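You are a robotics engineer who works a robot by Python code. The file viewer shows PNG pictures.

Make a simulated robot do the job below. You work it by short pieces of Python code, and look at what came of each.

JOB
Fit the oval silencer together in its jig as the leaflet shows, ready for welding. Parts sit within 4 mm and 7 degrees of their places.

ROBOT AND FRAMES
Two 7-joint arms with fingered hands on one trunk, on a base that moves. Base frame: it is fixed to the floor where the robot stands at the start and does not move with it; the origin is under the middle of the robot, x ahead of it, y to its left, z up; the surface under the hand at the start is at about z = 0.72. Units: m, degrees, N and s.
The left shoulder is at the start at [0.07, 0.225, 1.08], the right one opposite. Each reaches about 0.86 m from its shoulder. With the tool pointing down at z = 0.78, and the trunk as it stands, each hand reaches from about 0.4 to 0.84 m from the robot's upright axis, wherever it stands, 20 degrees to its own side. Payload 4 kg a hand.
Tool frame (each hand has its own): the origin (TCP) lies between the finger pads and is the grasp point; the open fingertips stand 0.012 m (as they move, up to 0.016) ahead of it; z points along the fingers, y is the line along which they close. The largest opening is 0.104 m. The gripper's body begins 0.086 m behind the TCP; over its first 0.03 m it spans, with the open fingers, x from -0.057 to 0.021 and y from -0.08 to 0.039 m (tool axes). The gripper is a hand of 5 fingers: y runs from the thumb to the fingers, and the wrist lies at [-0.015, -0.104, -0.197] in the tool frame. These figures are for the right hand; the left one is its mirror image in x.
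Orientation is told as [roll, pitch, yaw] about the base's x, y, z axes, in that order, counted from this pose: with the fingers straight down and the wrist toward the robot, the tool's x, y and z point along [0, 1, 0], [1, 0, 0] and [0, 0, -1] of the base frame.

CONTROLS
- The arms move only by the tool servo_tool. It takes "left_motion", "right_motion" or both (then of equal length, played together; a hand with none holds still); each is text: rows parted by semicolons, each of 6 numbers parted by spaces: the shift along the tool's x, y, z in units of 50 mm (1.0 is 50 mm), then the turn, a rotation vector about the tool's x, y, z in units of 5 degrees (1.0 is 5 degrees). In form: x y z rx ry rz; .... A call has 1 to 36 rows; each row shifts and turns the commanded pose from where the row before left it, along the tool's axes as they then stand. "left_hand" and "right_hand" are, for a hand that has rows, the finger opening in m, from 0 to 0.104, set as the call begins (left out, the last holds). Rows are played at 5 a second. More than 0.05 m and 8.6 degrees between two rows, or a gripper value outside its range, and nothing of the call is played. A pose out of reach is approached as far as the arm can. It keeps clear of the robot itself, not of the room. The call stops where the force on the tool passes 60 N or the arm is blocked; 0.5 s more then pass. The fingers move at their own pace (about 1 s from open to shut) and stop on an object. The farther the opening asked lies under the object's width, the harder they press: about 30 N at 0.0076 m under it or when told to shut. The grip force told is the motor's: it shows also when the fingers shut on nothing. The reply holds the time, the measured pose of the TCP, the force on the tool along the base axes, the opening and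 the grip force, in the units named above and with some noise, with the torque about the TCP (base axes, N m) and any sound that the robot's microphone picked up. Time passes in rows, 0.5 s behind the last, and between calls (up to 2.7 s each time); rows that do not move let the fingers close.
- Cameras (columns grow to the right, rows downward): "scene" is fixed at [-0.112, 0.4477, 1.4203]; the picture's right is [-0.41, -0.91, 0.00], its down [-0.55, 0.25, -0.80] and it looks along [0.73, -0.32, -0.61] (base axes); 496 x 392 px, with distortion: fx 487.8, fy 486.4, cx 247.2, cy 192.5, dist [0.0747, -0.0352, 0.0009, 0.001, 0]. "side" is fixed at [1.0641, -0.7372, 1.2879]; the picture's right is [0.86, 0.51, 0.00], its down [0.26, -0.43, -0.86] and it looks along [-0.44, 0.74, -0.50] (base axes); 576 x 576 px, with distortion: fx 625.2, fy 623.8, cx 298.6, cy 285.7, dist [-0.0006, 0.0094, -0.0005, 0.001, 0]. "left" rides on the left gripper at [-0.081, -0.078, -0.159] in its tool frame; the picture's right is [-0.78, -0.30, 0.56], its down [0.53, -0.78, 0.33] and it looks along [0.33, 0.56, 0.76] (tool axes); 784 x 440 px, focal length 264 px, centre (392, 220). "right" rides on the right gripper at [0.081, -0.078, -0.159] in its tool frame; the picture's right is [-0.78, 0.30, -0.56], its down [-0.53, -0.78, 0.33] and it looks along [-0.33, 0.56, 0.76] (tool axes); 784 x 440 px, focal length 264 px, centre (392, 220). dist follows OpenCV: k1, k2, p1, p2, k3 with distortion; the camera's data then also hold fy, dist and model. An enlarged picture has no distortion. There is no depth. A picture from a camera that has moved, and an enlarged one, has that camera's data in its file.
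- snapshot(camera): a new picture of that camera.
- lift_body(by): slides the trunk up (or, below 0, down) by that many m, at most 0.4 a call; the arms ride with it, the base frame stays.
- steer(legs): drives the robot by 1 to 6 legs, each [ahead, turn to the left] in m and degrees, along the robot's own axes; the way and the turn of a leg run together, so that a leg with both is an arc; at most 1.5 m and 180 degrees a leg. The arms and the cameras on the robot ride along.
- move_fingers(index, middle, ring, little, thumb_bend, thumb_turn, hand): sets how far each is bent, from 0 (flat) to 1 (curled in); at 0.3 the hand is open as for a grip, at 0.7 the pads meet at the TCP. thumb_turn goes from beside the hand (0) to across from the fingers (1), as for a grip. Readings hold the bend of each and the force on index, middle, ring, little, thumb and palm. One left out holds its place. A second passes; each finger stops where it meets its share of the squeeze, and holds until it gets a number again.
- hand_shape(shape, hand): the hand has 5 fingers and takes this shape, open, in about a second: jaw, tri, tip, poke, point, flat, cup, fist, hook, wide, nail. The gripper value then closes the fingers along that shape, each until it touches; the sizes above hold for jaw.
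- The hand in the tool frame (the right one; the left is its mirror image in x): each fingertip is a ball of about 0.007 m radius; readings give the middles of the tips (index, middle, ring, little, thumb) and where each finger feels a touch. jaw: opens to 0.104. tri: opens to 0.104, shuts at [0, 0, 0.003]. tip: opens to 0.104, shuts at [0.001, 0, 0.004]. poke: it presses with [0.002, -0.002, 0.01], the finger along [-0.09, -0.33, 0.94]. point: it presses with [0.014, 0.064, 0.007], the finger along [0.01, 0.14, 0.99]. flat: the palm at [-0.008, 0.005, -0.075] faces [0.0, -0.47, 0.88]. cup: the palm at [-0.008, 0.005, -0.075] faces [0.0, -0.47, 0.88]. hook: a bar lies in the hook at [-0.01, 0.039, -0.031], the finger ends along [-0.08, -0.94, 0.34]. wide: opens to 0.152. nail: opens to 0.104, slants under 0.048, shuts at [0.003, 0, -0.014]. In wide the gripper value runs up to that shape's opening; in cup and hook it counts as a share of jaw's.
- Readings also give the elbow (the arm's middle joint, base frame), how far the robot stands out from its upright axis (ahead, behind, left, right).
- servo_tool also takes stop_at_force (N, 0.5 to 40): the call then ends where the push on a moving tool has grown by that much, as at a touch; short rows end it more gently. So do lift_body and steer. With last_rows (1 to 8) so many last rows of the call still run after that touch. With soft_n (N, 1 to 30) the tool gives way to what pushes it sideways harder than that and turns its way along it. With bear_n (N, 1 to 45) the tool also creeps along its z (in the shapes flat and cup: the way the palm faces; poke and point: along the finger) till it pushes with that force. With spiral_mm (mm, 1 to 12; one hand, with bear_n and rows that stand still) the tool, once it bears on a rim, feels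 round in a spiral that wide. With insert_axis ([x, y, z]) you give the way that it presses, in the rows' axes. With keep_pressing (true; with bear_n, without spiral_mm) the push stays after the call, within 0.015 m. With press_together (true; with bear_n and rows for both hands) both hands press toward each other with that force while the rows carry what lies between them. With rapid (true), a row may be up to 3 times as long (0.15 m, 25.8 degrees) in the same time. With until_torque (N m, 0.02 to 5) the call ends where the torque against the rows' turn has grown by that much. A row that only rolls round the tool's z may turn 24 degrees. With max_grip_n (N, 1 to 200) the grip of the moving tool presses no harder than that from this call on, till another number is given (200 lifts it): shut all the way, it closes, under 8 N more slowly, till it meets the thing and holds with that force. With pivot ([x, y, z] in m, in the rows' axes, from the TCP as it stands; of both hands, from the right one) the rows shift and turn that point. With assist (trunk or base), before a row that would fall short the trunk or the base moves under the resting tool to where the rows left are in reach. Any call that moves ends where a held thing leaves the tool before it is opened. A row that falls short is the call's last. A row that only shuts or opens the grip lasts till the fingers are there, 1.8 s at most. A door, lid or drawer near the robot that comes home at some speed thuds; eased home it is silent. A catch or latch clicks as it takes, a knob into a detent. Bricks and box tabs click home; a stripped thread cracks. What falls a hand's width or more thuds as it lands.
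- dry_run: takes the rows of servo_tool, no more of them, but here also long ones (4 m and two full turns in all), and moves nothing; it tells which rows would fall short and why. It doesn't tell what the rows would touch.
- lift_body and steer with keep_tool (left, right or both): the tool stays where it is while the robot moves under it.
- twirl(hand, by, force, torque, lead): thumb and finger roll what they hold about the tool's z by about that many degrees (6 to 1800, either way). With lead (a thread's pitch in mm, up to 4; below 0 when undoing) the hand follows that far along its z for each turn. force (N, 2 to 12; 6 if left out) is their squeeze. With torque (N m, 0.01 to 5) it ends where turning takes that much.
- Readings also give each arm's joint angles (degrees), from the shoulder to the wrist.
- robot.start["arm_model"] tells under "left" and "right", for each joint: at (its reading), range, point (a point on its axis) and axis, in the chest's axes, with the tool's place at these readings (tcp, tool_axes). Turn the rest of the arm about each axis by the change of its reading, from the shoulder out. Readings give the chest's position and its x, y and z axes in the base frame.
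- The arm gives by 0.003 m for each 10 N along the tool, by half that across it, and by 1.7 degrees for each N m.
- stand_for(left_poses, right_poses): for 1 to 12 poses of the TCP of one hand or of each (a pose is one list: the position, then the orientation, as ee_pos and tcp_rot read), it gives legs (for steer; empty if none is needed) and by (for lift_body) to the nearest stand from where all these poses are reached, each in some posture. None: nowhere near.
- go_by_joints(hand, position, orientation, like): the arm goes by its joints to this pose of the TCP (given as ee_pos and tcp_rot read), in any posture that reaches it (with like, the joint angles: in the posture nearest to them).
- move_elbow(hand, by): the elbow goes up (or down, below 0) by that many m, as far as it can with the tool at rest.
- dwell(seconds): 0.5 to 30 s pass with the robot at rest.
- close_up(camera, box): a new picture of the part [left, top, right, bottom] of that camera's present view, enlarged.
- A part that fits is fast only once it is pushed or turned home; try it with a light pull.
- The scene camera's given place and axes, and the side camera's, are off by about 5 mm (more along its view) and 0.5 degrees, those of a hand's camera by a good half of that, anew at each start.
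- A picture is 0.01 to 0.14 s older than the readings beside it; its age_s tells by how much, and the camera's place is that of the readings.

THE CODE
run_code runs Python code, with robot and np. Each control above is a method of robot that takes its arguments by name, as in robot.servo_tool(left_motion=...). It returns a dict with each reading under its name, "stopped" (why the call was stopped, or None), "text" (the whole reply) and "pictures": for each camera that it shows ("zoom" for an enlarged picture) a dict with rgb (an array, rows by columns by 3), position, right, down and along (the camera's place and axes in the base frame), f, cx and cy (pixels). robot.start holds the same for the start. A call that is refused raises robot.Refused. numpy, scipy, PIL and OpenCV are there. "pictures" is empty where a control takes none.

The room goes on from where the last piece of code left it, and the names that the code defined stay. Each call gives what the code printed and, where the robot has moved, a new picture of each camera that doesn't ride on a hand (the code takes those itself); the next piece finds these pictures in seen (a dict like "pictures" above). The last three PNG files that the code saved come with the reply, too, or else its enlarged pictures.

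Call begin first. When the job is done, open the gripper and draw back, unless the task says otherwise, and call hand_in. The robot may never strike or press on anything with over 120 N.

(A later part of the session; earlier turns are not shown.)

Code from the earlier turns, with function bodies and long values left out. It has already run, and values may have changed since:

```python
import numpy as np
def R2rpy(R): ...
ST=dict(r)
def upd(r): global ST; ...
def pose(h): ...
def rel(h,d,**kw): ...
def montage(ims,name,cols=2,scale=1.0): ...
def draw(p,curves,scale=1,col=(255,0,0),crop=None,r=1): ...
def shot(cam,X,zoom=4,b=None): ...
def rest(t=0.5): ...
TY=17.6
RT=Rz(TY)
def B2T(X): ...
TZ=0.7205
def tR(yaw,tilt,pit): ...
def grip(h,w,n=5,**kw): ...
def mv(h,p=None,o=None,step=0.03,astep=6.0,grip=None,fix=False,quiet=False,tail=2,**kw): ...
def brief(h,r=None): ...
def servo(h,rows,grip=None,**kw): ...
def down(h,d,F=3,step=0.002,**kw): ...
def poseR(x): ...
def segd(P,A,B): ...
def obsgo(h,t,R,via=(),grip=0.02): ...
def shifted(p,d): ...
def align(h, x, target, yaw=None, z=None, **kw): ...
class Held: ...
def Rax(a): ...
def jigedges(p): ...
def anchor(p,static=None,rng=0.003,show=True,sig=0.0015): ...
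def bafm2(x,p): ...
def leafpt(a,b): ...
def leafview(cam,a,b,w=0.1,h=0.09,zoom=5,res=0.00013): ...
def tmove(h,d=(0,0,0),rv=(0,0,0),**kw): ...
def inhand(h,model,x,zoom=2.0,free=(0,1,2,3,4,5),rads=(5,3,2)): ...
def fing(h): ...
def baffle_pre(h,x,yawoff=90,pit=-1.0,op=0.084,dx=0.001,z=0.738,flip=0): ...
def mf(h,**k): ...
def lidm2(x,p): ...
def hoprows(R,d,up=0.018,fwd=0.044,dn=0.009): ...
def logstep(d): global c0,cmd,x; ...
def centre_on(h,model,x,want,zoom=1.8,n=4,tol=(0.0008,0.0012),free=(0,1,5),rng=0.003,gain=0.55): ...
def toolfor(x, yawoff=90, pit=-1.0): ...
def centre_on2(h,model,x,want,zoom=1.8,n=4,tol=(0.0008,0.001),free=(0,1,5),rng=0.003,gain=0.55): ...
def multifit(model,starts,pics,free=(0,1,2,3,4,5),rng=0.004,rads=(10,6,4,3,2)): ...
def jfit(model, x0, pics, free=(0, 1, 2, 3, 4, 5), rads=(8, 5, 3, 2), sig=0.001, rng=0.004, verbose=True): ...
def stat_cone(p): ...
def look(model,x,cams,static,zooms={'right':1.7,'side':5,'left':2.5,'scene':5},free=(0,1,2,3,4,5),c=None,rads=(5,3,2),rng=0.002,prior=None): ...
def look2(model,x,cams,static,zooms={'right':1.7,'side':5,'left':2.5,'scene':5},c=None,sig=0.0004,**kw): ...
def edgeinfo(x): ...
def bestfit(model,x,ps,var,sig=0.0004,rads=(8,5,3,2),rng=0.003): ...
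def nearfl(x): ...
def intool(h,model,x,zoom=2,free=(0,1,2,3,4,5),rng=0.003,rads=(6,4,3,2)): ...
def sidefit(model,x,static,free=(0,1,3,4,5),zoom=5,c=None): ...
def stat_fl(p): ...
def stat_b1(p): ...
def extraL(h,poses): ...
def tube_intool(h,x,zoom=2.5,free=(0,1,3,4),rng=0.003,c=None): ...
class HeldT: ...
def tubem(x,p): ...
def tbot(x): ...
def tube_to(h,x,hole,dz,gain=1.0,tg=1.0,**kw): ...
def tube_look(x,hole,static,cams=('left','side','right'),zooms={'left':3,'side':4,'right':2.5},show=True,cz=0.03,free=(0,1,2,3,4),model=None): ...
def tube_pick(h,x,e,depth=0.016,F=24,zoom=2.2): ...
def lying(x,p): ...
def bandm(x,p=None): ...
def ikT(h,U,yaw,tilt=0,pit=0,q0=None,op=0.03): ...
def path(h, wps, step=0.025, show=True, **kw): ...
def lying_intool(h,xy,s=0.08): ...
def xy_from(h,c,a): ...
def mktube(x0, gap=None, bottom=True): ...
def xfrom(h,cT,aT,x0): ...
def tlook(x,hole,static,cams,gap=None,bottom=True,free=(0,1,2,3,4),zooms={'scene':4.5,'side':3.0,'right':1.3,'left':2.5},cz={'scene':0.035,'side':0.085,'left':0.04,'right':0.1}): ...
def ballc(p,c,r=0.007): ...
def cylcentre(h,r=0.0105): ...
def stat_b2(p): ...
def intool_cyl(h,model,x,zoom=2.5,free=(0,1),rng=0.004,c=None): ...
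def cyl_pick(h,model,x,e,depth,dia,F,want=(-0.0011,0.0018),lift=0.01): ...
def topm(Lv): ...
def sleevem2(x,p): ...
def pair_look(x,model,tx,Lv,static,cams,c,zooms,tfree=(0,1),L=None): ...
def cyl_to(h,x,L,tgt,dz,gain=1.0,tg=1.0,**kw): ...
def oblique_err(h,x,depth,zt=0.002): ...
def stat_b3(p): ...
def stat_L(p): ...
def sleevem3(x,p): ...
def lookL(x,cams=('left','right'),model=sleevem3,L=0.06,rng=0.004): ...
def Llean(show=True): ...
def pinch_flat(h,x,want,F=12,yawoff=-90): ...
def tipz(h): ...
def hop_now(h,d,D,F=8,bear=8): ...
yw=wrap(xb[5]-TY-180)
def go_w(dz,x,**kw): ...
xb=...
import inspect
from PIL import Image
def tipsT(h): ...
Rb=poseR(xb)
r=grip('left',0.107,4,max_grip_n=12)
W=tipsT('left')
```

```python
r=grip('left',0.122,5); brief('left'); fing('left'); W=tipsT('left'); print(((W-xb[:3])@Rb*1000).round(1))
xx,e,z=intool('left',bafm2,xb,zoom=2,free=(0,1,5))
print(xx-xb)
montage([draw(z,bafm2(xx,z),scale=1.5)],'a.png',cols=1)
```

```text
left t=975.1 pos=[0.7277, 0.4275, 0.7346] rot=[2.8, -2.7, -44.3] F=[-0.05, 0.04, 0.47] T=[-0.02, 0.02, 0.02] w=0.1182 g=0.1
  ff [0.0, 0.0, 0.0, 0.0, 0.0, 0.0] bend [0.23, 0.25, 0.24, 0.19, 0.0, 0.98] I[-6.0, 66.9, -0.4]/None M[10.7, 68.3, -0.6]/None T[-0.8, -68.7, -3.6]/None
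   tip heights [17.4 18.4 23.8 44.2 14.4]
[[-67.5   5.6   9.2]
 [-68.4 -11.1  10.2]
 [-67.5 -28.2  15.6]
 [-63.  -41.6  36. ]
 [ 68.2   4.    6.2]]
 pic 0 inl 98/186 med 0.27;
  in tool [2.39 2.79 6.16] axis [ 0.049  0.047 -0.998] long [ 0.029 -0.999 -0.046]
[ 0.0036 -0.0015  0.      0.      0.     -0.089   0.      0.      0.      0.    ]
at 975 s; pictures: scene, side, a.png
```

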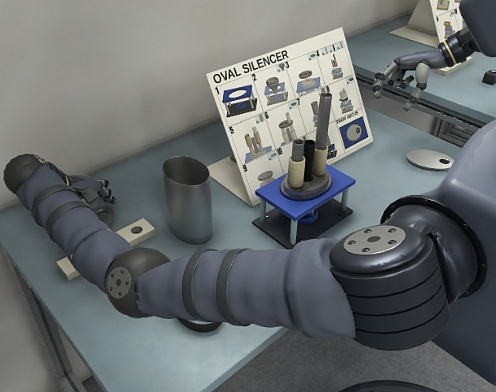

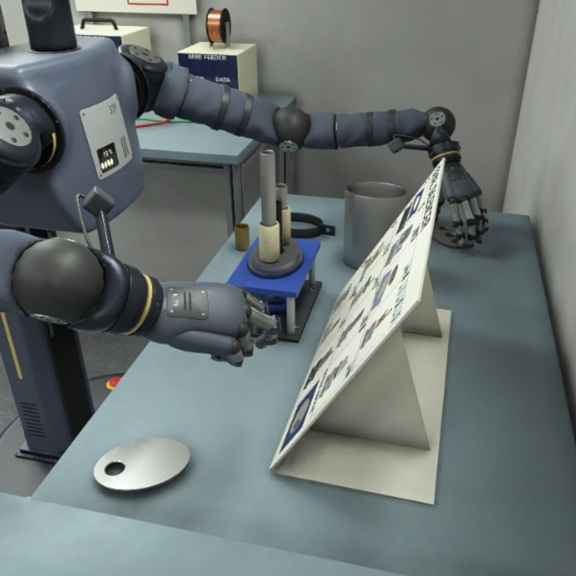

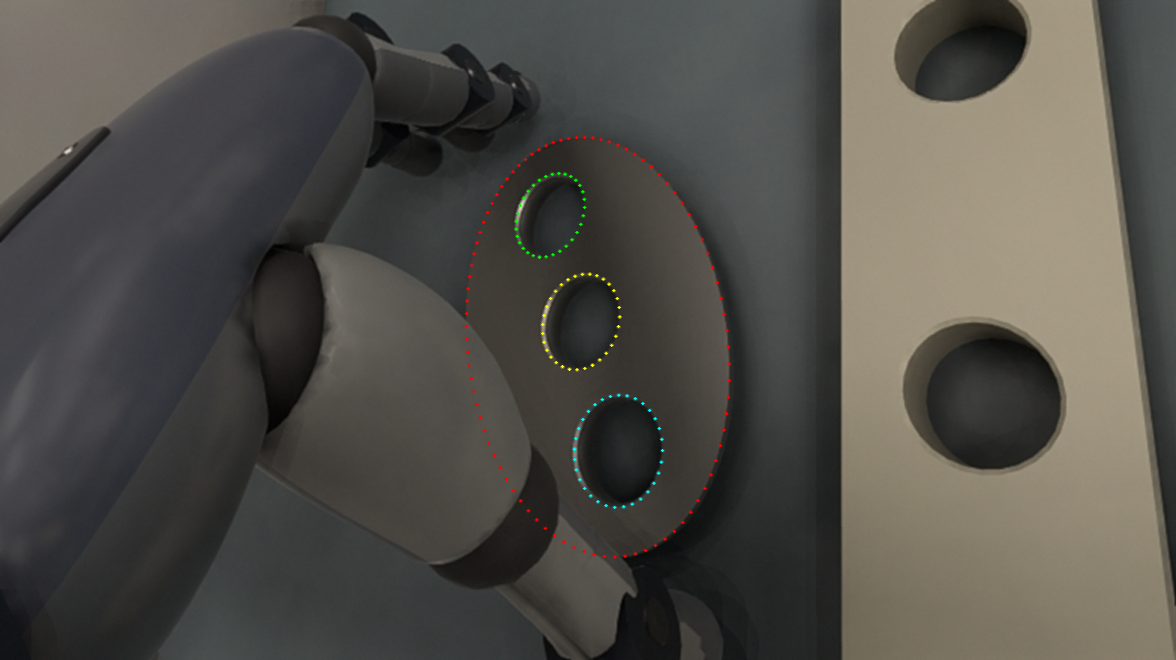

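```python
xb=xx.copy(); Rb=poseR(xb)
r=grip('left',0.115,4,max_grip_n=200); brief('left'); fing('left'); W=tipsT('left'); print(((W-xb[:3])@Rb*1000).round(1))
t,R=pose('left')
Rw2=RT@tR(yw+1.2,3,-1.0)
print(R2rpy(Rw2) if 'R2rpy' in globals() else '')
r=mv('left',t+R@np.array([0.0008,0.0011,0])+[0,0,-0.004],Rw2,step=0.002,quiet=True); brief('left'); W=tipsT('left'); print(((W-xb[:3])@Rb*1000).round(1))
```

```text
left t=976.1 pos=[0.7277, 0.4275, 0.7345] rot=[2.8, -2.7, -44.3] F=[-0.05, 0.07, -0.25] T=[0.0, 0.03, 0.03] w=0.1122 g=0.0
  ff [0.0, 0.0, 0.0, 0.1, 0.0, 0.0] bend [0.29, 0.27, 0.26, 0.25, 0.16, 0.97] I[-5.9, 60.1, 1.6]/None M[10.9, 65.6, 0.7]/None T[0.1, -65.6, -1.4]/None
   tip heights [14.9 16.9 21.5 42.1 12.3]
[[-57.3   7.    6.7]
 [-62.2  -9.9   8.7]
 [-60.7 -26.8  13.3]
 [-56.1 -41.   33.9]
 [ 68.6   4.5   4.1]]
[  3.      -1.     -43.9792]
left t=977.3 pos=[0.728, 0.4283, 0.7283] rot=[3.1, -0.5, -43.9] F=[-0.7, 0.15, 3.13] T=[-0.09, -0.15, -0.04] w=0.1148 g=0.0
   tip heights [ 9.4  8.3 13.  33.7  8.6]
[[-61.9   5.9   1.2]
 [-61.8 -11.1   0.1]
 [-60.3 -28.    4.8]
 [-56.5 -42.1  25.5]
 [ 68.9   4.2   0.4]]
at 977 s; pictures: scene, side
```

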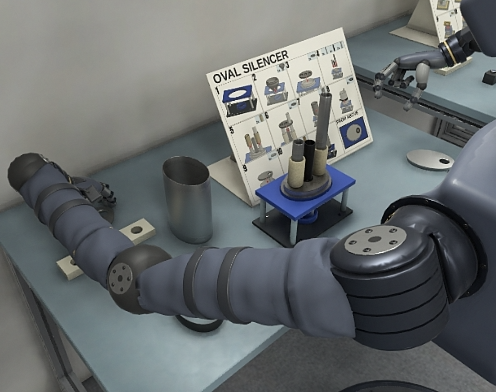

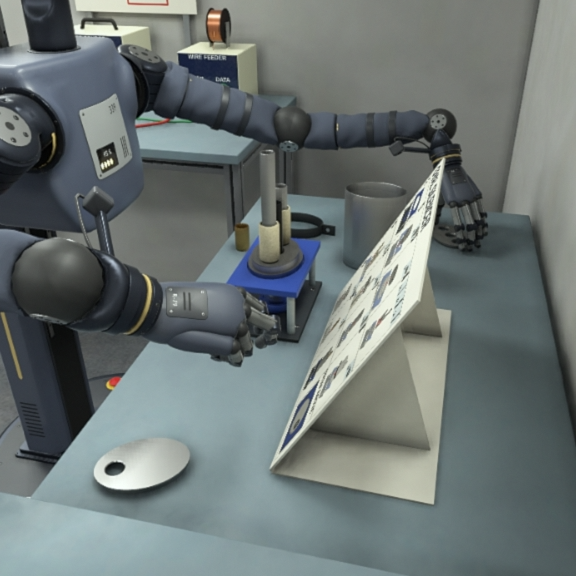

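```python
fing('left')
r=servo('left',[np.zeros(6)]*5,bear_n=8,keep_pressing=True); brief('left'); fing('left'); W=tipsT('left'); print(((W-xb[:3])@Rb*1000).round(1))
xx,e,z=intool('left',bafm2,xb,zoom=2,free=(0,1,5))
print(xx-xb)
montage([draw(z,bafm2(xx,z),scale=1.5)],'a.png',cols=1)
```

```text
ff [0.0, 2.7, 0.0, 0.0, 0.0, 0.0] bend [0.27, 0.27, 0.26, 0.25, 0.16, 0.97] I[-6.0, 65.1, -1.4]/None M[10.9, 65.6, 0.7]/[5.8, 68.4, 7.8] T[0.1, -65.6, -1.4]/None
left t=978.8 pos=[0.7271, 0.4294, 0.726] rot=[3.4, -1.0, -43.7] F=[-1.85, 0.46, 5.77] T=[-0.26, -0.29, -0.07] w=0.1167 g=0.1
  ff [0.0, 6.6, 0.1, 0.1, 0.8, 0.0] bend [0.28, 0.27, 0.26, 0.25, 0.14, 0.97] I[-6.0, 63.9, 0.8]/None M[10.9, 65.6, 0.7]/[7.1, 68.8, 7.7] T[-0.1, -65.1, -2.0]/[0.0, -65.6, 5.6]
   tip heights [ 5.5  6.6 11.4 32.2  6.4]
[[-59.3   5.4  -2.7]
 [-60.4 -11.5  -1.6]
 [-58.8 -28.3   3.2]
 [-54.7 -42.3  24. ]
 [ 69.9   4.5  -1.8]]
 pic 0 inl 86/186 med 0.38;
  in tool [ 2.54  3.68 -2.49] axis [ 0.059  0.017 -0.998] long [ 0.039 -0.999 -0.015]
[-0.0004  0.0013  0.      0.      0.     -0.0218  0.      0.      0.      0.    ]
at 979 s; pictures: scene, side, a.png
```

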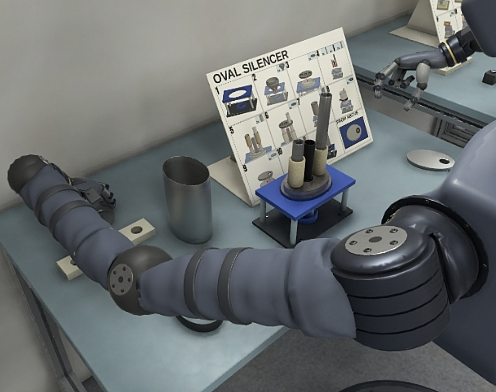

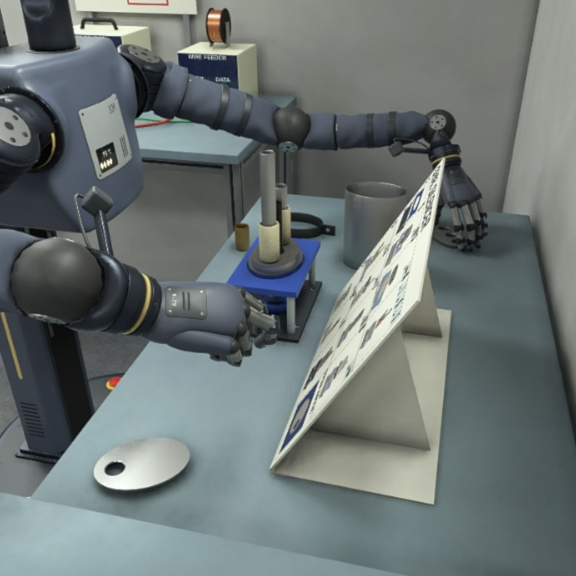

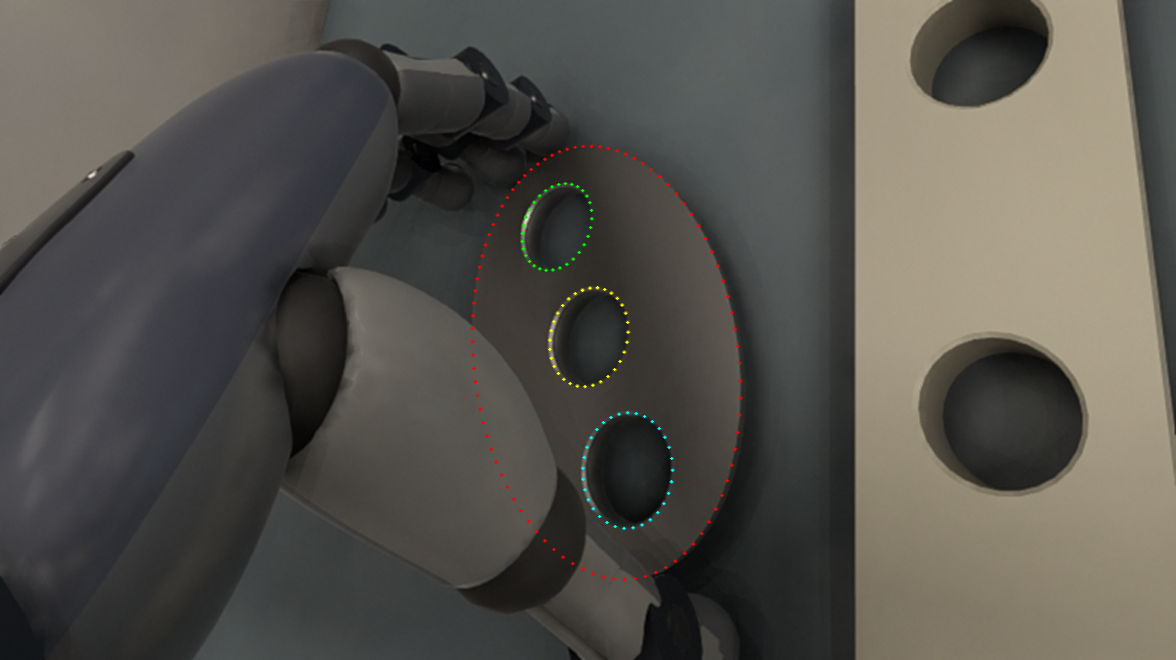

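```python
xb=xx.copy(); Rb=poseR(xb)
r=servo('left',[np.zeros(6)]*7,0.102,bear_n=8,max_grip_n=14); brief('left'); fing('left'); W=tipsT('left'); print(((W-xb[:3])@Rb*1000).round(1))
xx,e,z=intool('left',bafm2,xb,zoom=2,free=(0,1,5),rng=0.006)
print(xx-xb)
montage([draw(z,bafm2(xx,z),scale=1.5)],'a.png',cols=1)
```

```text
left t=980.5 pos=[0.7291, 0.4276, 0.7292] rot=[3.3, -0.8, -43.8] F=[-1.09, -0.51, 9.18] T=[-0.21, -0.23, 0.0] w=0.1042 g=10.2
  ff [8.6, 4.5, 0.0, 0.0, 9.9, 0.1] bend [0.31, 0.3, 0.34, 0.34, 0.33, 0.97] I[-5.4, 56.8, 3.1]/[-6.0, 51.5, 1.5] M[11.3, 59.4, 3.1]/[7.8, 62.4, 10.6] T[-0.3, -59.1, 2.3]/[0.6, -54.0, 0.6]
   tip heights [ 6.1  7.1 10.7 28.1  5.6]
[[-56.1   5.5  -2.1]
 [-58.1 -11.2  -1.1]
 [-52.1 -26.3   2.5]
 [-49.7 -41.6  19.9]
 [ 59.9   4.6  -2.6]]
 pic 0 inl 84/186 med 0.36;
  in tool [1.85 0.43 0.61] axis [ 0.058  0.014 -0.998] long [ 0.041 -0.999 -0.012]
[-0.0007  0.      0.      0.      0.     -0.2625  0.      0.      0.      0.    ]
at 981 s; pictures: scene, side, a.png
```

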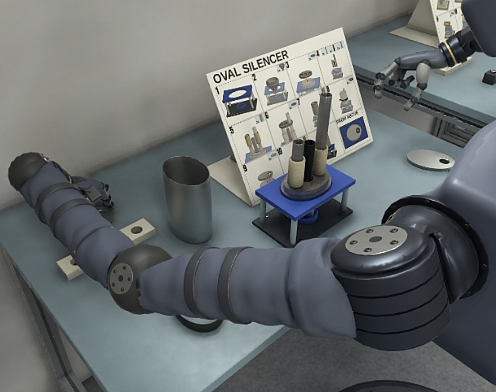

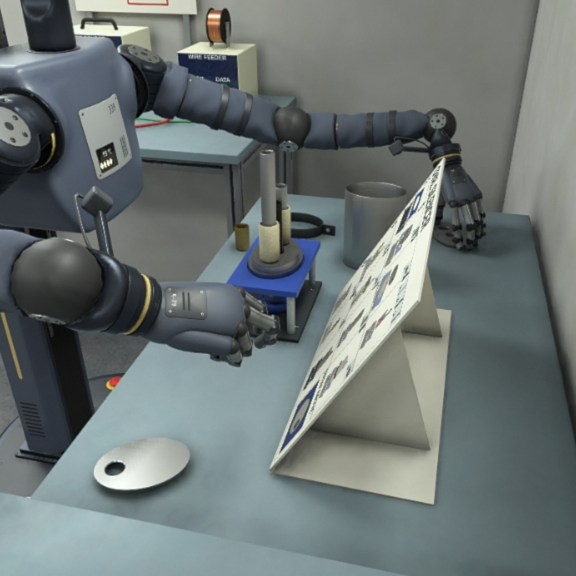

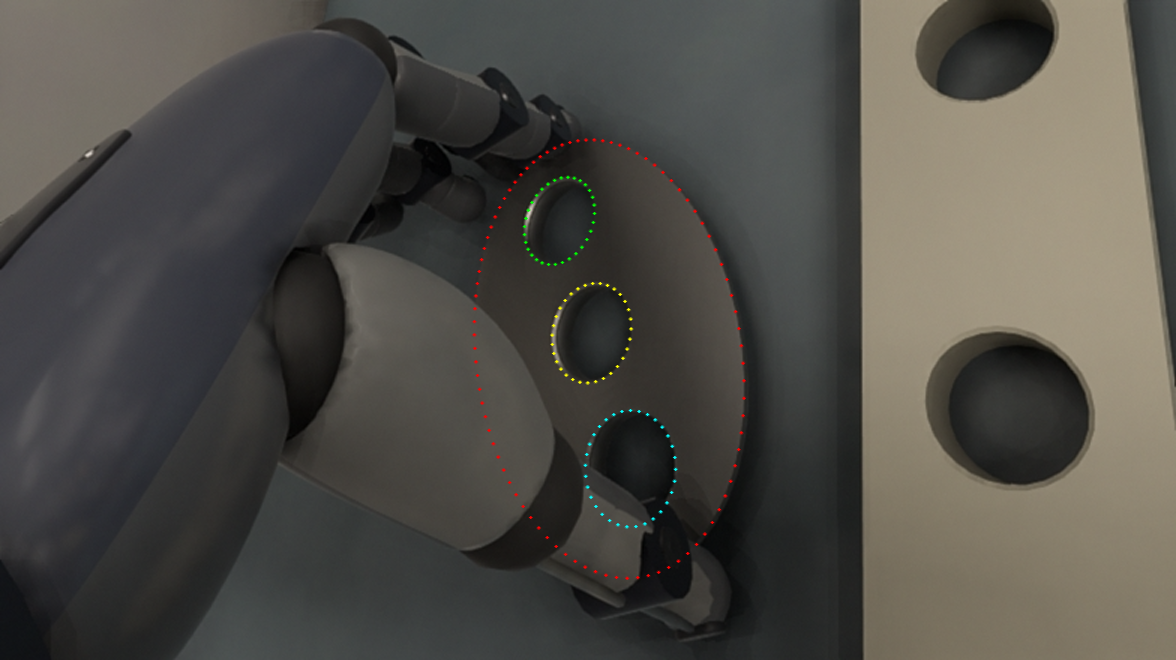

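```python
r=rel('left',[0,0,0.006],step=0.002,quiet=True); brief('left'); fing('left'); W=tipsT('left')
x0=xx.copy(); x0[2]+=0.004
x1,e,z=intool('left',bafm2,x0,zoom=2,free=(0,1,2,3,4,5),rng=0.003)
print(x1)
montage([draw(z,bafm2(x1,z),scale=1.5)],'a.png',cols=1)
```

```text
left t=982.0 pos=[0.7287, 0.4287, 0.7304] rot=[3.1, -0.5, -43.9] F=[-0.39, 0.28, 2.4] T=[-0.06, -0.11, 0.01] w=0.1015 g=2.9
  ff [4.8, 1.7, 0.1, 0.0, 4.3, 0.0] bend [0.31, 0.3, 0.35, 0.36, 0.31, 0.98] I[-5.4, 56.8, 3.1]/[-5.1, 52.0, 1.9] M[10.6, 59.4, 4.2]/[8.0, 59.1, 8.7] T[-0.1, -57.6, 2.3]/[1.2, -51.9, 2.0]
   tip heights [ 7.   6.8 11.6 28.3  7.1]
 pic 0 inl 78/186 med 0.32;
  in tool [ 2.14 -1.2  -0.44] axis [ 0.062  0.019 -0.998] long [ 0.033 -0.999 -0.017]
[  0.7293   0.4311   0.7309   0.7543  -0.1027 134.2588   0.053    0.037    0.032    0.0117]
at 982 s; pictures: scene, side, a.png
```

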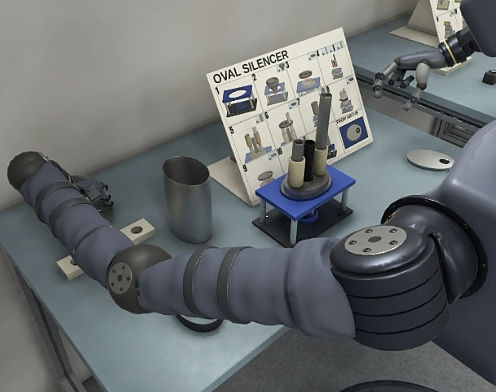

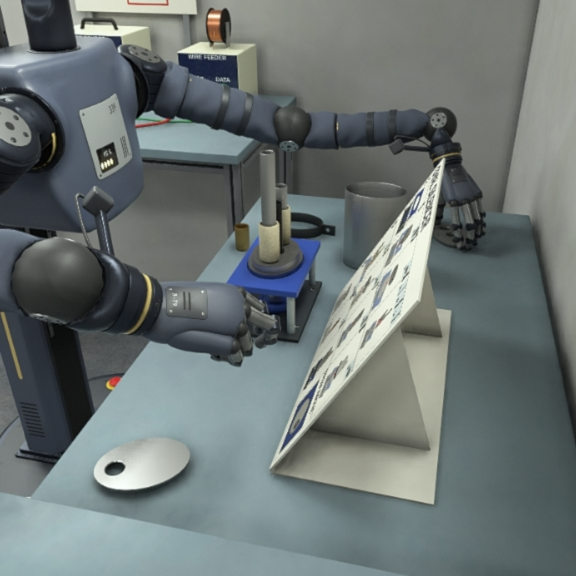

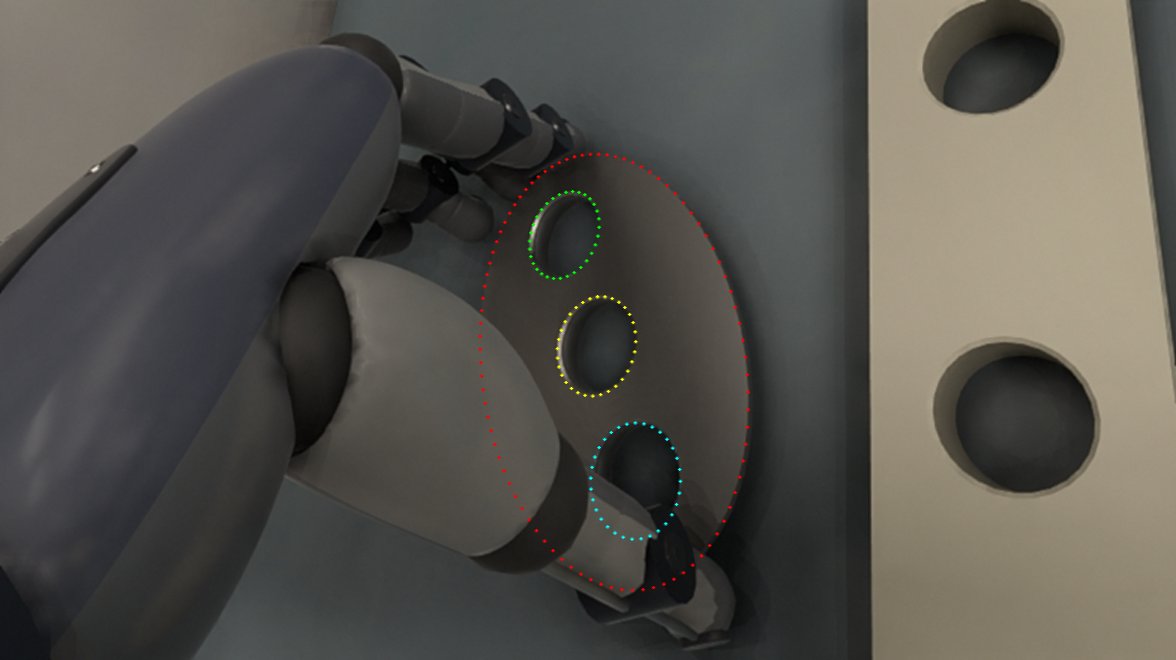

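```python
r=servo('left',[np.zeros(6)]*6,0.098,bear_n=6,max_grip_n=14); brief('left'); fing('left'); W=tipsT('left')
r=rel('left',[0,0,0.009],step=0.002,quiet=True); brief('left'); fing('left'); W=tipsT('left')
t,R=pose('left')
x0=x1.copy(); x0[:3]=t+R@np.array([0.002,-0.0005,0.0])
x1,e,z=intool('left',bafm2,x0,zoom=2,free=(0,1,2,3,4,5),rng=0.003)
print(x1)
montage([draw(z,bafm2(x1,z),scale=1.5)],'a.png',cols=1)
```

```text
left t=984.1 pos=[0.7293, 0.4276, 0.7316] rot=[3.3, -0.8, -43.8] F=[0.08, -0.97, 5.55] T=[-0.14, -0.09, 0.05] w=0.1010 g=11.3
  ff [10.5, 2.5, 0.0, 0.0, 9.9, 0.0] bend [0.31, 0.31, 0.36, 0.38, 0.31, 0.98] I[-5.9, 56.5, 4.1]/[-5.8, 51.2, 3.3] M[11.0, 56.7, 4.4]/[9.3, 52.6, 4.9] T[0.4, -59.3, 1.8]/[1.0, -52.0, 1.7]
   tip heights [ 7.5  8.1 13.2 30.4  8.5]
left t=985.9 pos=[0.7299, 0.4279, 0.7371] rot=[3.0, -0.4, -43.8] F=[-0.11, -0.3, 2.55] T=[0.02, 0.01, -0.01] w=0.0945 g=0.7
  ff [0.9, 0.2, 0.0, 0.0, 1.5, 0.0] bend [0.33, 0.32, 0.36, 0.37, 0.35, 0.98] I[-7.3, 55.2, 3.9]/[-6.0, 51.9, 8.4] M[11.0, 56.7, 4.4]/None T[-0.8, -55.2, 2.2]/[0.3, -51.7, 8.3]
   tip heights [12.7 13.2 18.3 35.4 14. ]
 pic 0 inl 93/186 med 0.25;
  in tool [ 2.34 -1.43  7.16] axis [ 0.05   0.013 -0.999] long [ 0.046 -0.999 -0.011]
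[  0.7308   0.4308   0.7301   0.169   -0.3105 133.6073   0.053    0.037    0.032    0.0117]
at 986 s; pictures: scene, side, a.png
```

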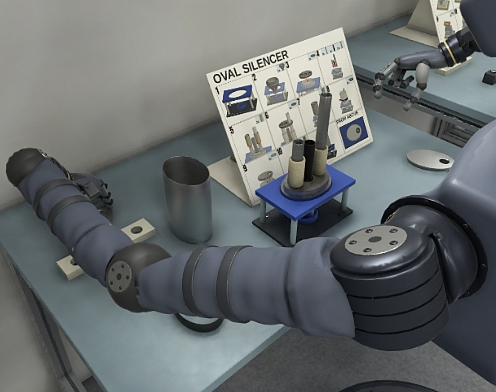

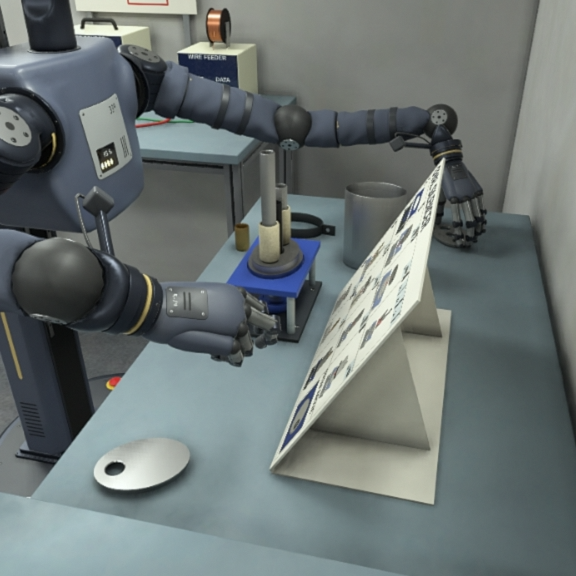

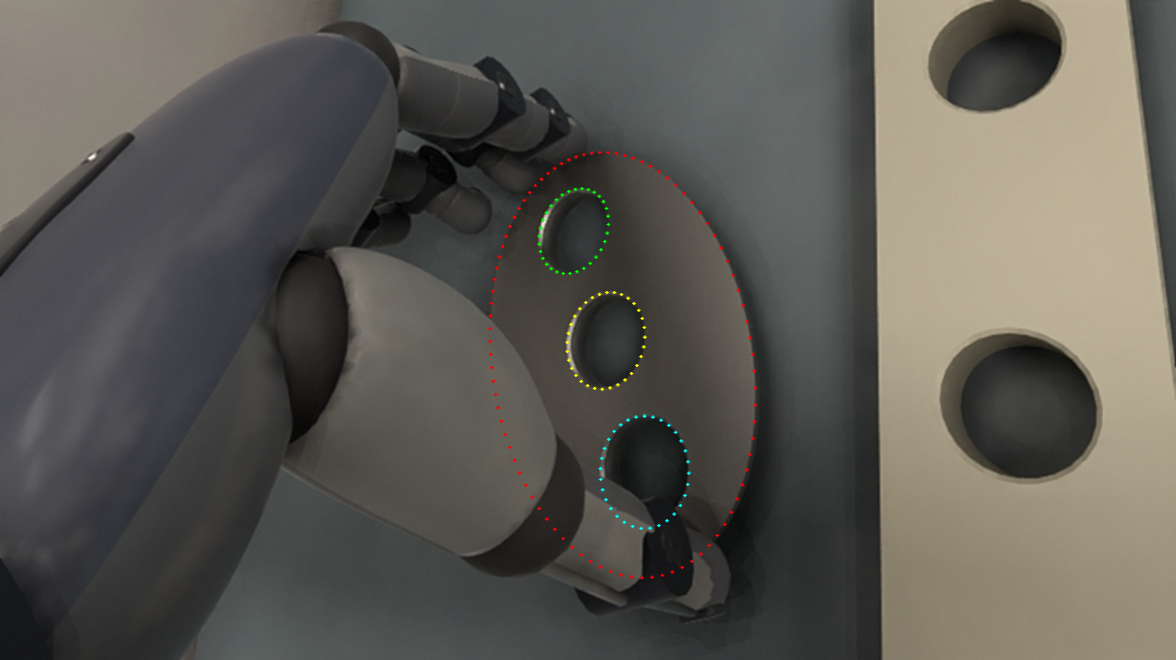

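```python
xb=x1.copy(); xb[2]=0.7287; xb[3:5]=0; Rb=poseR(xb)
r=grip('left',0.113,4); brief('left'); fing('left')
r=servo('left',[np.zeros(6)]*10,bear_n=10); brief('left'); fing('left'); W=tipsT('left')
r=servo('left',[np.zeros(6)]*6,bear_n=18,keep_pressing=True); brief('left'); fing('left'); W=tipsT('left')
xx,e,z=intool('left',bafm2,xb,zoom=2,free=(0,1,5),rng=0.003)
```

```text
left t=988.1 pos=[0.7292, 0.4299, 0.7351] rot=[3.0, -0.4, -43.8] F=[-0.14, 0.03, 0.49] T=[-0.01, -0.02, -0.03] w=0.1102 g=0.0
  ff [0.1, 0.0, 0.0, 0.0, 0.0, 0.0] bend [0.29, 0.27, 0.27, 0.25, 0.38, 0.97] I[-5.8, 60.5, 1.4]/None M[11.4, 63.8, 0.5]/None T[0.2, -64.0, -1.4]/None
left t=990.6 pos=[0.7303, 0.4303, 0.7275] rot=[3.4, -0.4, -43.7] F=[-1.49, 0.33, 7.39] T=[0.04, 0.07, 0.02] w=0.1130 g=5.5
  ff [0.6, 4.5, 0.0, 0.1, 8.0, 0.0] bend [0.32, 0.29, 0.29, 0.29, 0.38, 0.98] I[-6.3, 59.3, 0.9]/[-5.4, 55.8, 2.6] M[11.0, 62.2, 0.8]/[6.8, 64.4, 8.6] T[-0.1, -58.9, 0.9]/[-2.7, -64.4, 7.2]
   tip heights [ 6.1  7.3 10.4 29.4  5.7]
left t=992.3 pos=[0.7301, 0.4298, 0.7271] rot=[3.7, -0.7, -43.7] F=[-0.91, 0.06, 15.95] T=[0.18, 0.11, 0.04] w=0.1126 g=4.7
  ff [0.8, 6.9, 0.0, 0.0, 10.1, 0.0] bend [0.31, 0.29, 0.27, 0.25, 0.38, 0.98] I[-6.4, 58.7, 2.6]/[-5.7, 58.6, 8.0] M[11.0, 62.2, 0.8]/[6.7, 65.7, 9.7] T[-0.2, -60.9, -0.5]/[-3.3, -66.6, 6.5]
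   tip heights [ 4.3  7.3 11.  32.2  6.3]
 pic 0 inl 84/186 med 0.34;
  in tool [ 3.69  1.14 -1.35] axis [ 0.065  0.012 -0.998] long [ 0.053 -0.999 -0.009]
at 992 s; pictures: scene, side, 1768_zoom.png
```

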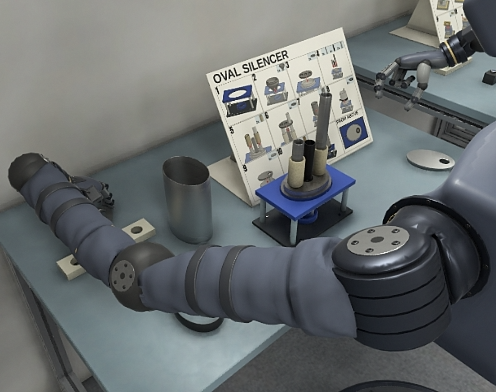

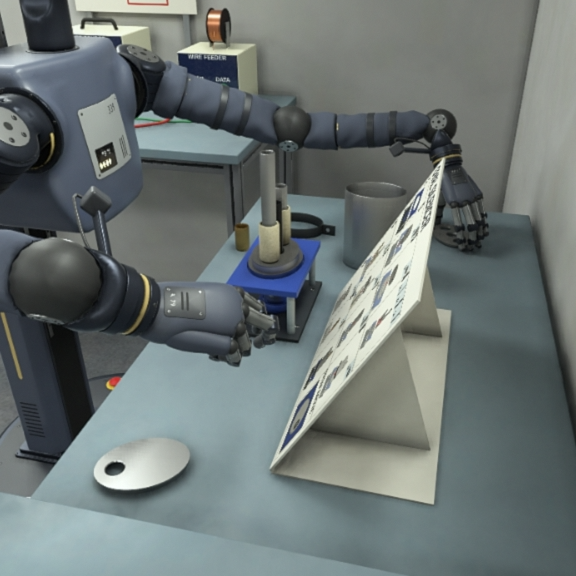

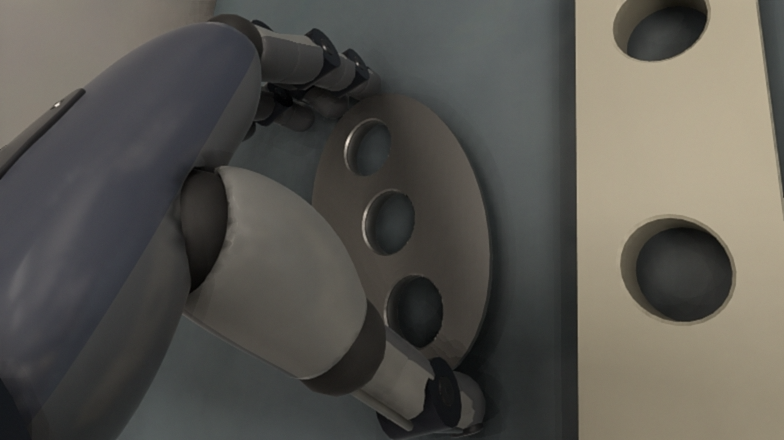

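```python
xb=xx.copy(); Rb=poseR(xb)
r=rel('left',[0,0,0.010],step=0.003,quiet=True,grip=0.115); brief('left')
xb,z=centre_on('left',bafm2,xb,(0.0,-0.0012),zoom=2)
Rb=poseR(xb)
r=servo('left',[np.zeros(6)]*10,bear_n=5); brief('left'); fing('left'); W=tipsT('left')
xx,e,z=intool('left',bafm2,xb,zoom=2,free=(0,1,5),rng=0.003)
```

```text
left t=993.7 pos=[0.7297, 0.4302, 0.727] rot=[3.1, -0.9, -43.5] F=[-0.57, 0.63, 3.24] T=[-0.12, -0.15, 0.04] w=0.1137 g=0.0
  in tool [ 3.01  1.12 -1.52] yaw diff 177.02
  in tool [ 0.4  -1.15 -1.69] yaw diff 177.68
left t=997.2 pos=[0.7339, 0.4288, 0.727] rot=[3.2, -0.8, -43.8] F=[-0.87, -1.03, 4.73] T=[-0.2, -0.2, -0.04] w=0.1150 g=0.0
  ff [0.1, 4.3, 0.0, 0.0, 0.3, 0.0] bend [0.28, 0.27, 0.27, 0.23, 0.15, 0.97] I[-6.5, 63.9, -0.1]/None M[11.8, 64.1, 0.9]/[7.9, 66.1, 8.5] T[0.1, -65.2, -1.7]/[-0.7, -66.4, 6.1]
   tip heights [ 7.1  7.2 11.7 32.7  7.3]
 pic 0 inl 88/186 med 0.33;
  in tool [ 0.62 -2.01 -1.7 ] axis [ 0.056  0.014 -0.998] long [ 0.046 -0.999 -0.011]
at 997 s; pictures: scene, side, 1772_zoom.png, 1775_zoom.png, 1778_zoom.png
```

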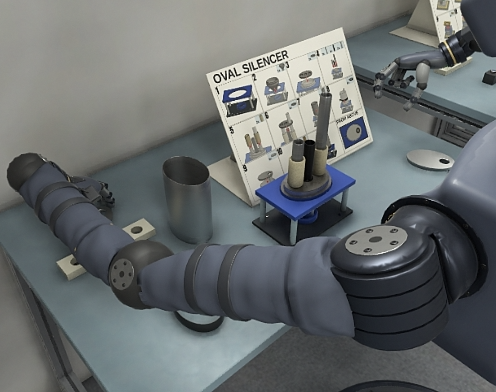

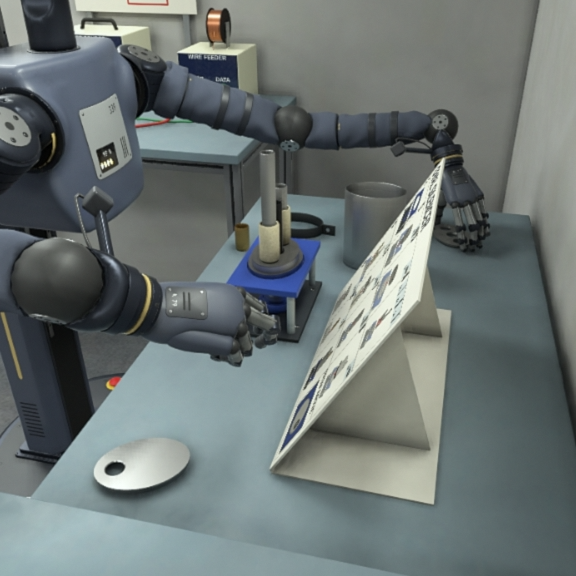

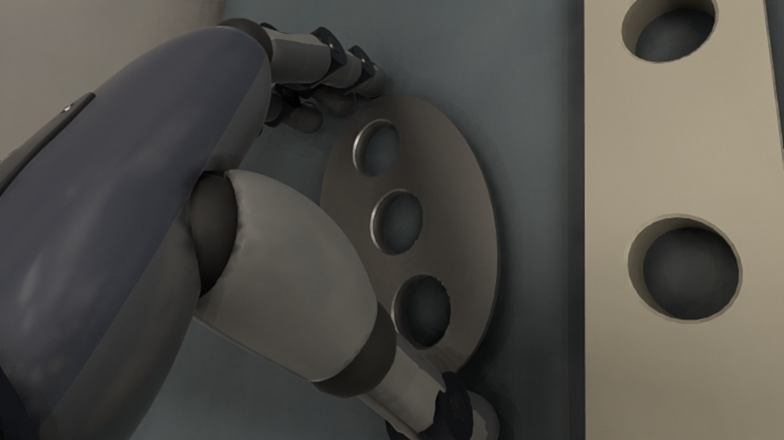

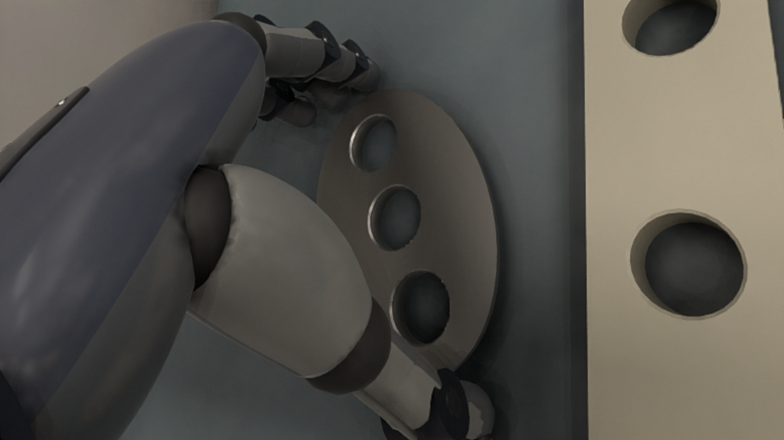

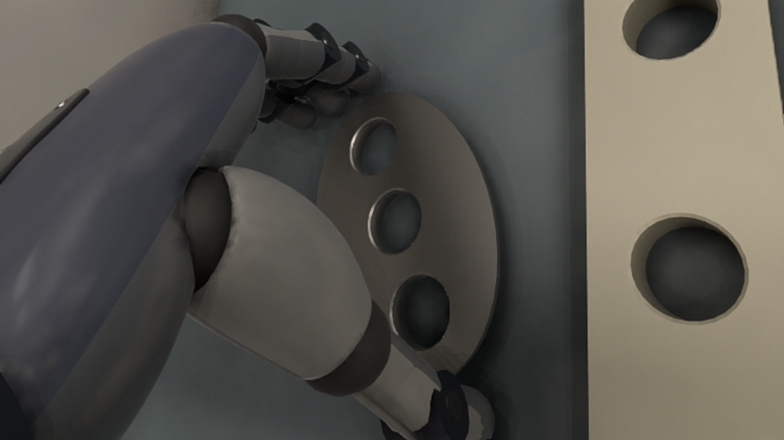

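```python
xb=xx.copy(); Rb=poseR(xb)
r=servo('left',[np.zeros(6)]*7,0.097,bear_n=8,max_grip_n=9); brief('left'); fing('left'); W=tipsT('left')
r=rel('left',[0,0,0.020],step=0.007,quiet=True); brief('left'); fing('left'); W=tipsT('left')
t,R=pose('left')
x0=xb.copy()
if ST['left_grip_force']>3: x0[:3]=t+R@np.array([0.0005,-0.001,0.001])
x1,e,z=intool('left',bafm2,x0,zoom=2,free=(0,1,2,3,4,5),rng=0.003)
print(x1)
montage([draw(z,bafm2(x1,z),scale=1.2)],'a.png',cols=1)
```

```text
left t=999.1 pos=[0.7313, 0.4305, 0.7282] rot=[3.3, -0.6, -43.7] F=[-0.47, -0.17, 8.87] T=[0.02, -0.04, -0.02] w=0.1074 g=9.3
  ff [5.1, 3.7, 0.0, 0.0, 8.0, 0.0] bend [0.31, 0.29, 0.34, 0.36, 0.33, 0.97] I[-6.5, 58.2, 3.0]/[-5.2, 53.5, 1.6] M[11.5, 60.8, 1.6]/[7.2, 64.1, 9.8] T[1.0, -59.7, 2.1]/[-0.1, -54.3, 2.6]
   tip heights [ 4.9  7.4  9.6 28.9  5. ]
left t=1000.5 pos=[0.7325, 0.4312, 0.7424] rot=[3.0, -0.2, -43.7] F=[-0.55, -0.34, -0.27] T=[-0.01, 0.01, 0.0] w=0.0939 g=0.0 STOPPED: stopped in row 5 (left hand): the held thing left the tool; the commanded pose is now the measured one | stopped in row 5 (left hand): the held thing left the tool; the commanded pose is now the measured one
  ff [0.0, 0.1, 0.0, 0.0, 0.1, 0.0] bend [0.33, 0.33, 0.33, 0.34, 0.35, 0.98] I[-5.0, 54.2, 4.0]/None M[10.9, 54.3, 4.1]/None T[0.4, -56.3, 2.0]/None
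   tip heights [17.8 18.6 23.1 42.3 19.7]
 pic 0 inl 97/186 med 0.25;
  in tool [ 1.13  2.64 13.64] axis [ 0.043  0.003 -0.999] long [ 0.059 -0.998 -0.001]
[  0.7357   0.4307   0.7288  -0.3673  -0.3753 132.9057   0.053    0.037    0.032    0.0117]
at 1000 s; pictures: scene, side, a.png
```

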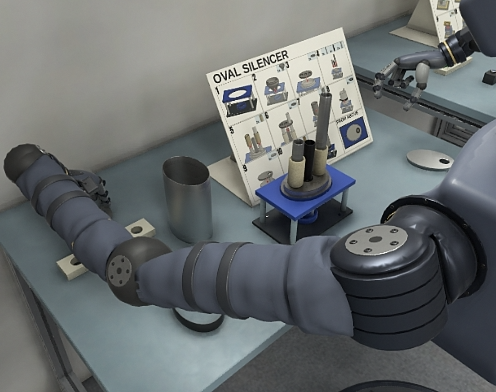

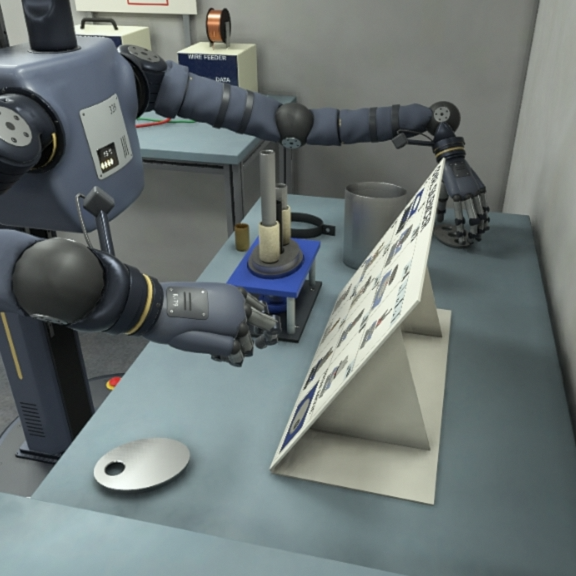

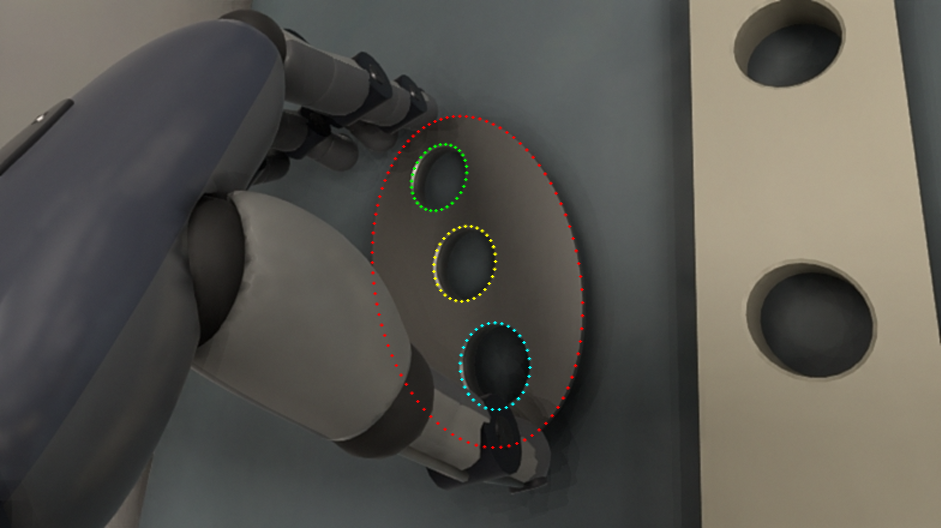

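```python
xb=x1.copy(); xb[2]=0.7287; xb[3:5]=0
r=rel('left',[0,0,0.035],step=0.012,quiet=True); brief('left')
print(B2T(xb[:3]), xb[5]-TY, ST['left_joints'] if 'left_joints' in ST else [k for k in ST if 'joint' in k])
print(r['text'])
```

```text
left t=1001.6 pos=[0.7314, 0.4304, 0.7779] rot=[3.0, -0.2, -43.7] F=[-0.09, 0.64, 0.25] T=[-0.02, -0.04, -0.03] w=0.0951 g=0.1
[0.8315 0.1881 0.7287] 115.30571584171489 ['left_joint angles', 'right_joint angles', "left joints allow a turn about the tool's z of"]
clock: 1001.6
left_ee_pos: [0.7314, 0.4304, 0.7779]
left_tcp_rot: [3.0, -0.2, -43.7]
left_ft_force: [0.4, -0.4, -0.7]
left_mean force: [-0.09, 0.64, 0.25]
left_wrist_torque: [-0.02, -0.04, -0.03]
left_grip_width: 0.0951
left_grip_force: 0.1
left_shape: wide
left_bend: [0.33, 0.33, 0.33, 0.34, 0.34, 0.98]
left_finger forces: [0.0, 0.1, 0.0, 0.0, 0.0, 0.0]
left_fingertips: [[-0.005, 0.0542, 0.004], [0.0109, 0.0543, 0.0041], [0.0267, 0.0547, 0.0004], [0.0425, 0.0548, -0.018], [0.0004, -0.0563, 0.002]]
left_joint angles: [67.5, 26.4, -32.1, 41.9, 71.9, -81.5, -62.2]
left_elbow: [0.3731, 0.3965, 0.9256]
right_ee_pos: [0.6977, -0.2824, 0.8774]
right_tcp_rot: [30.4, -9.8, 32.5]
right_ft_force: [1.1, 0.6, -0.4]
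right_mean force: [-0.09, -0.07, 0.4]
right_wrist_torque: [0.0, -0.02, 0.01]
right_grip_width: 0.055
right_grip_force: 0.0
right_shape: tri
right_bend: [0.49, 0.49, 0.95, 0.96, 0.49, 1.0]
right_finger forces: [0.0, 0.0, 0.1, 0.0, 0.0, 0.0]
right_fingertips: [[0.0085, 0.0342, 0.0034], [-0.0089, 0.0353, 0.0041], [-0.025, -0.0071, -0.0547], [-0.0361, -0.0086, -0.0623], [0.0004, -0.0354, 0.0039]]
right_joint angles: [38.5, 100.6, -46.3, 106.4, -38.1, 41.4, 157.5]
right_elbow: [0.3641, -0.5632, 1.0689]
left joints allow a turn about the tool's z of: [10.0, -160.0]
trunk travel left (down, up): [-0.52, 0.42]
robot x, y, heading: [0.1475, -0.0589, 17.9]
stands out: [0.779, 0.27, 0.438, 0.613]
chest position: [0.1467, -0.0569, 1.0249]
chest axes: [[0.952, 0.3062, -0.0002], [-0.3062, 0.952, 0.0001], [0.0002, 0.0, 1.0]]
at 1002 s; pictures: scene, side
```

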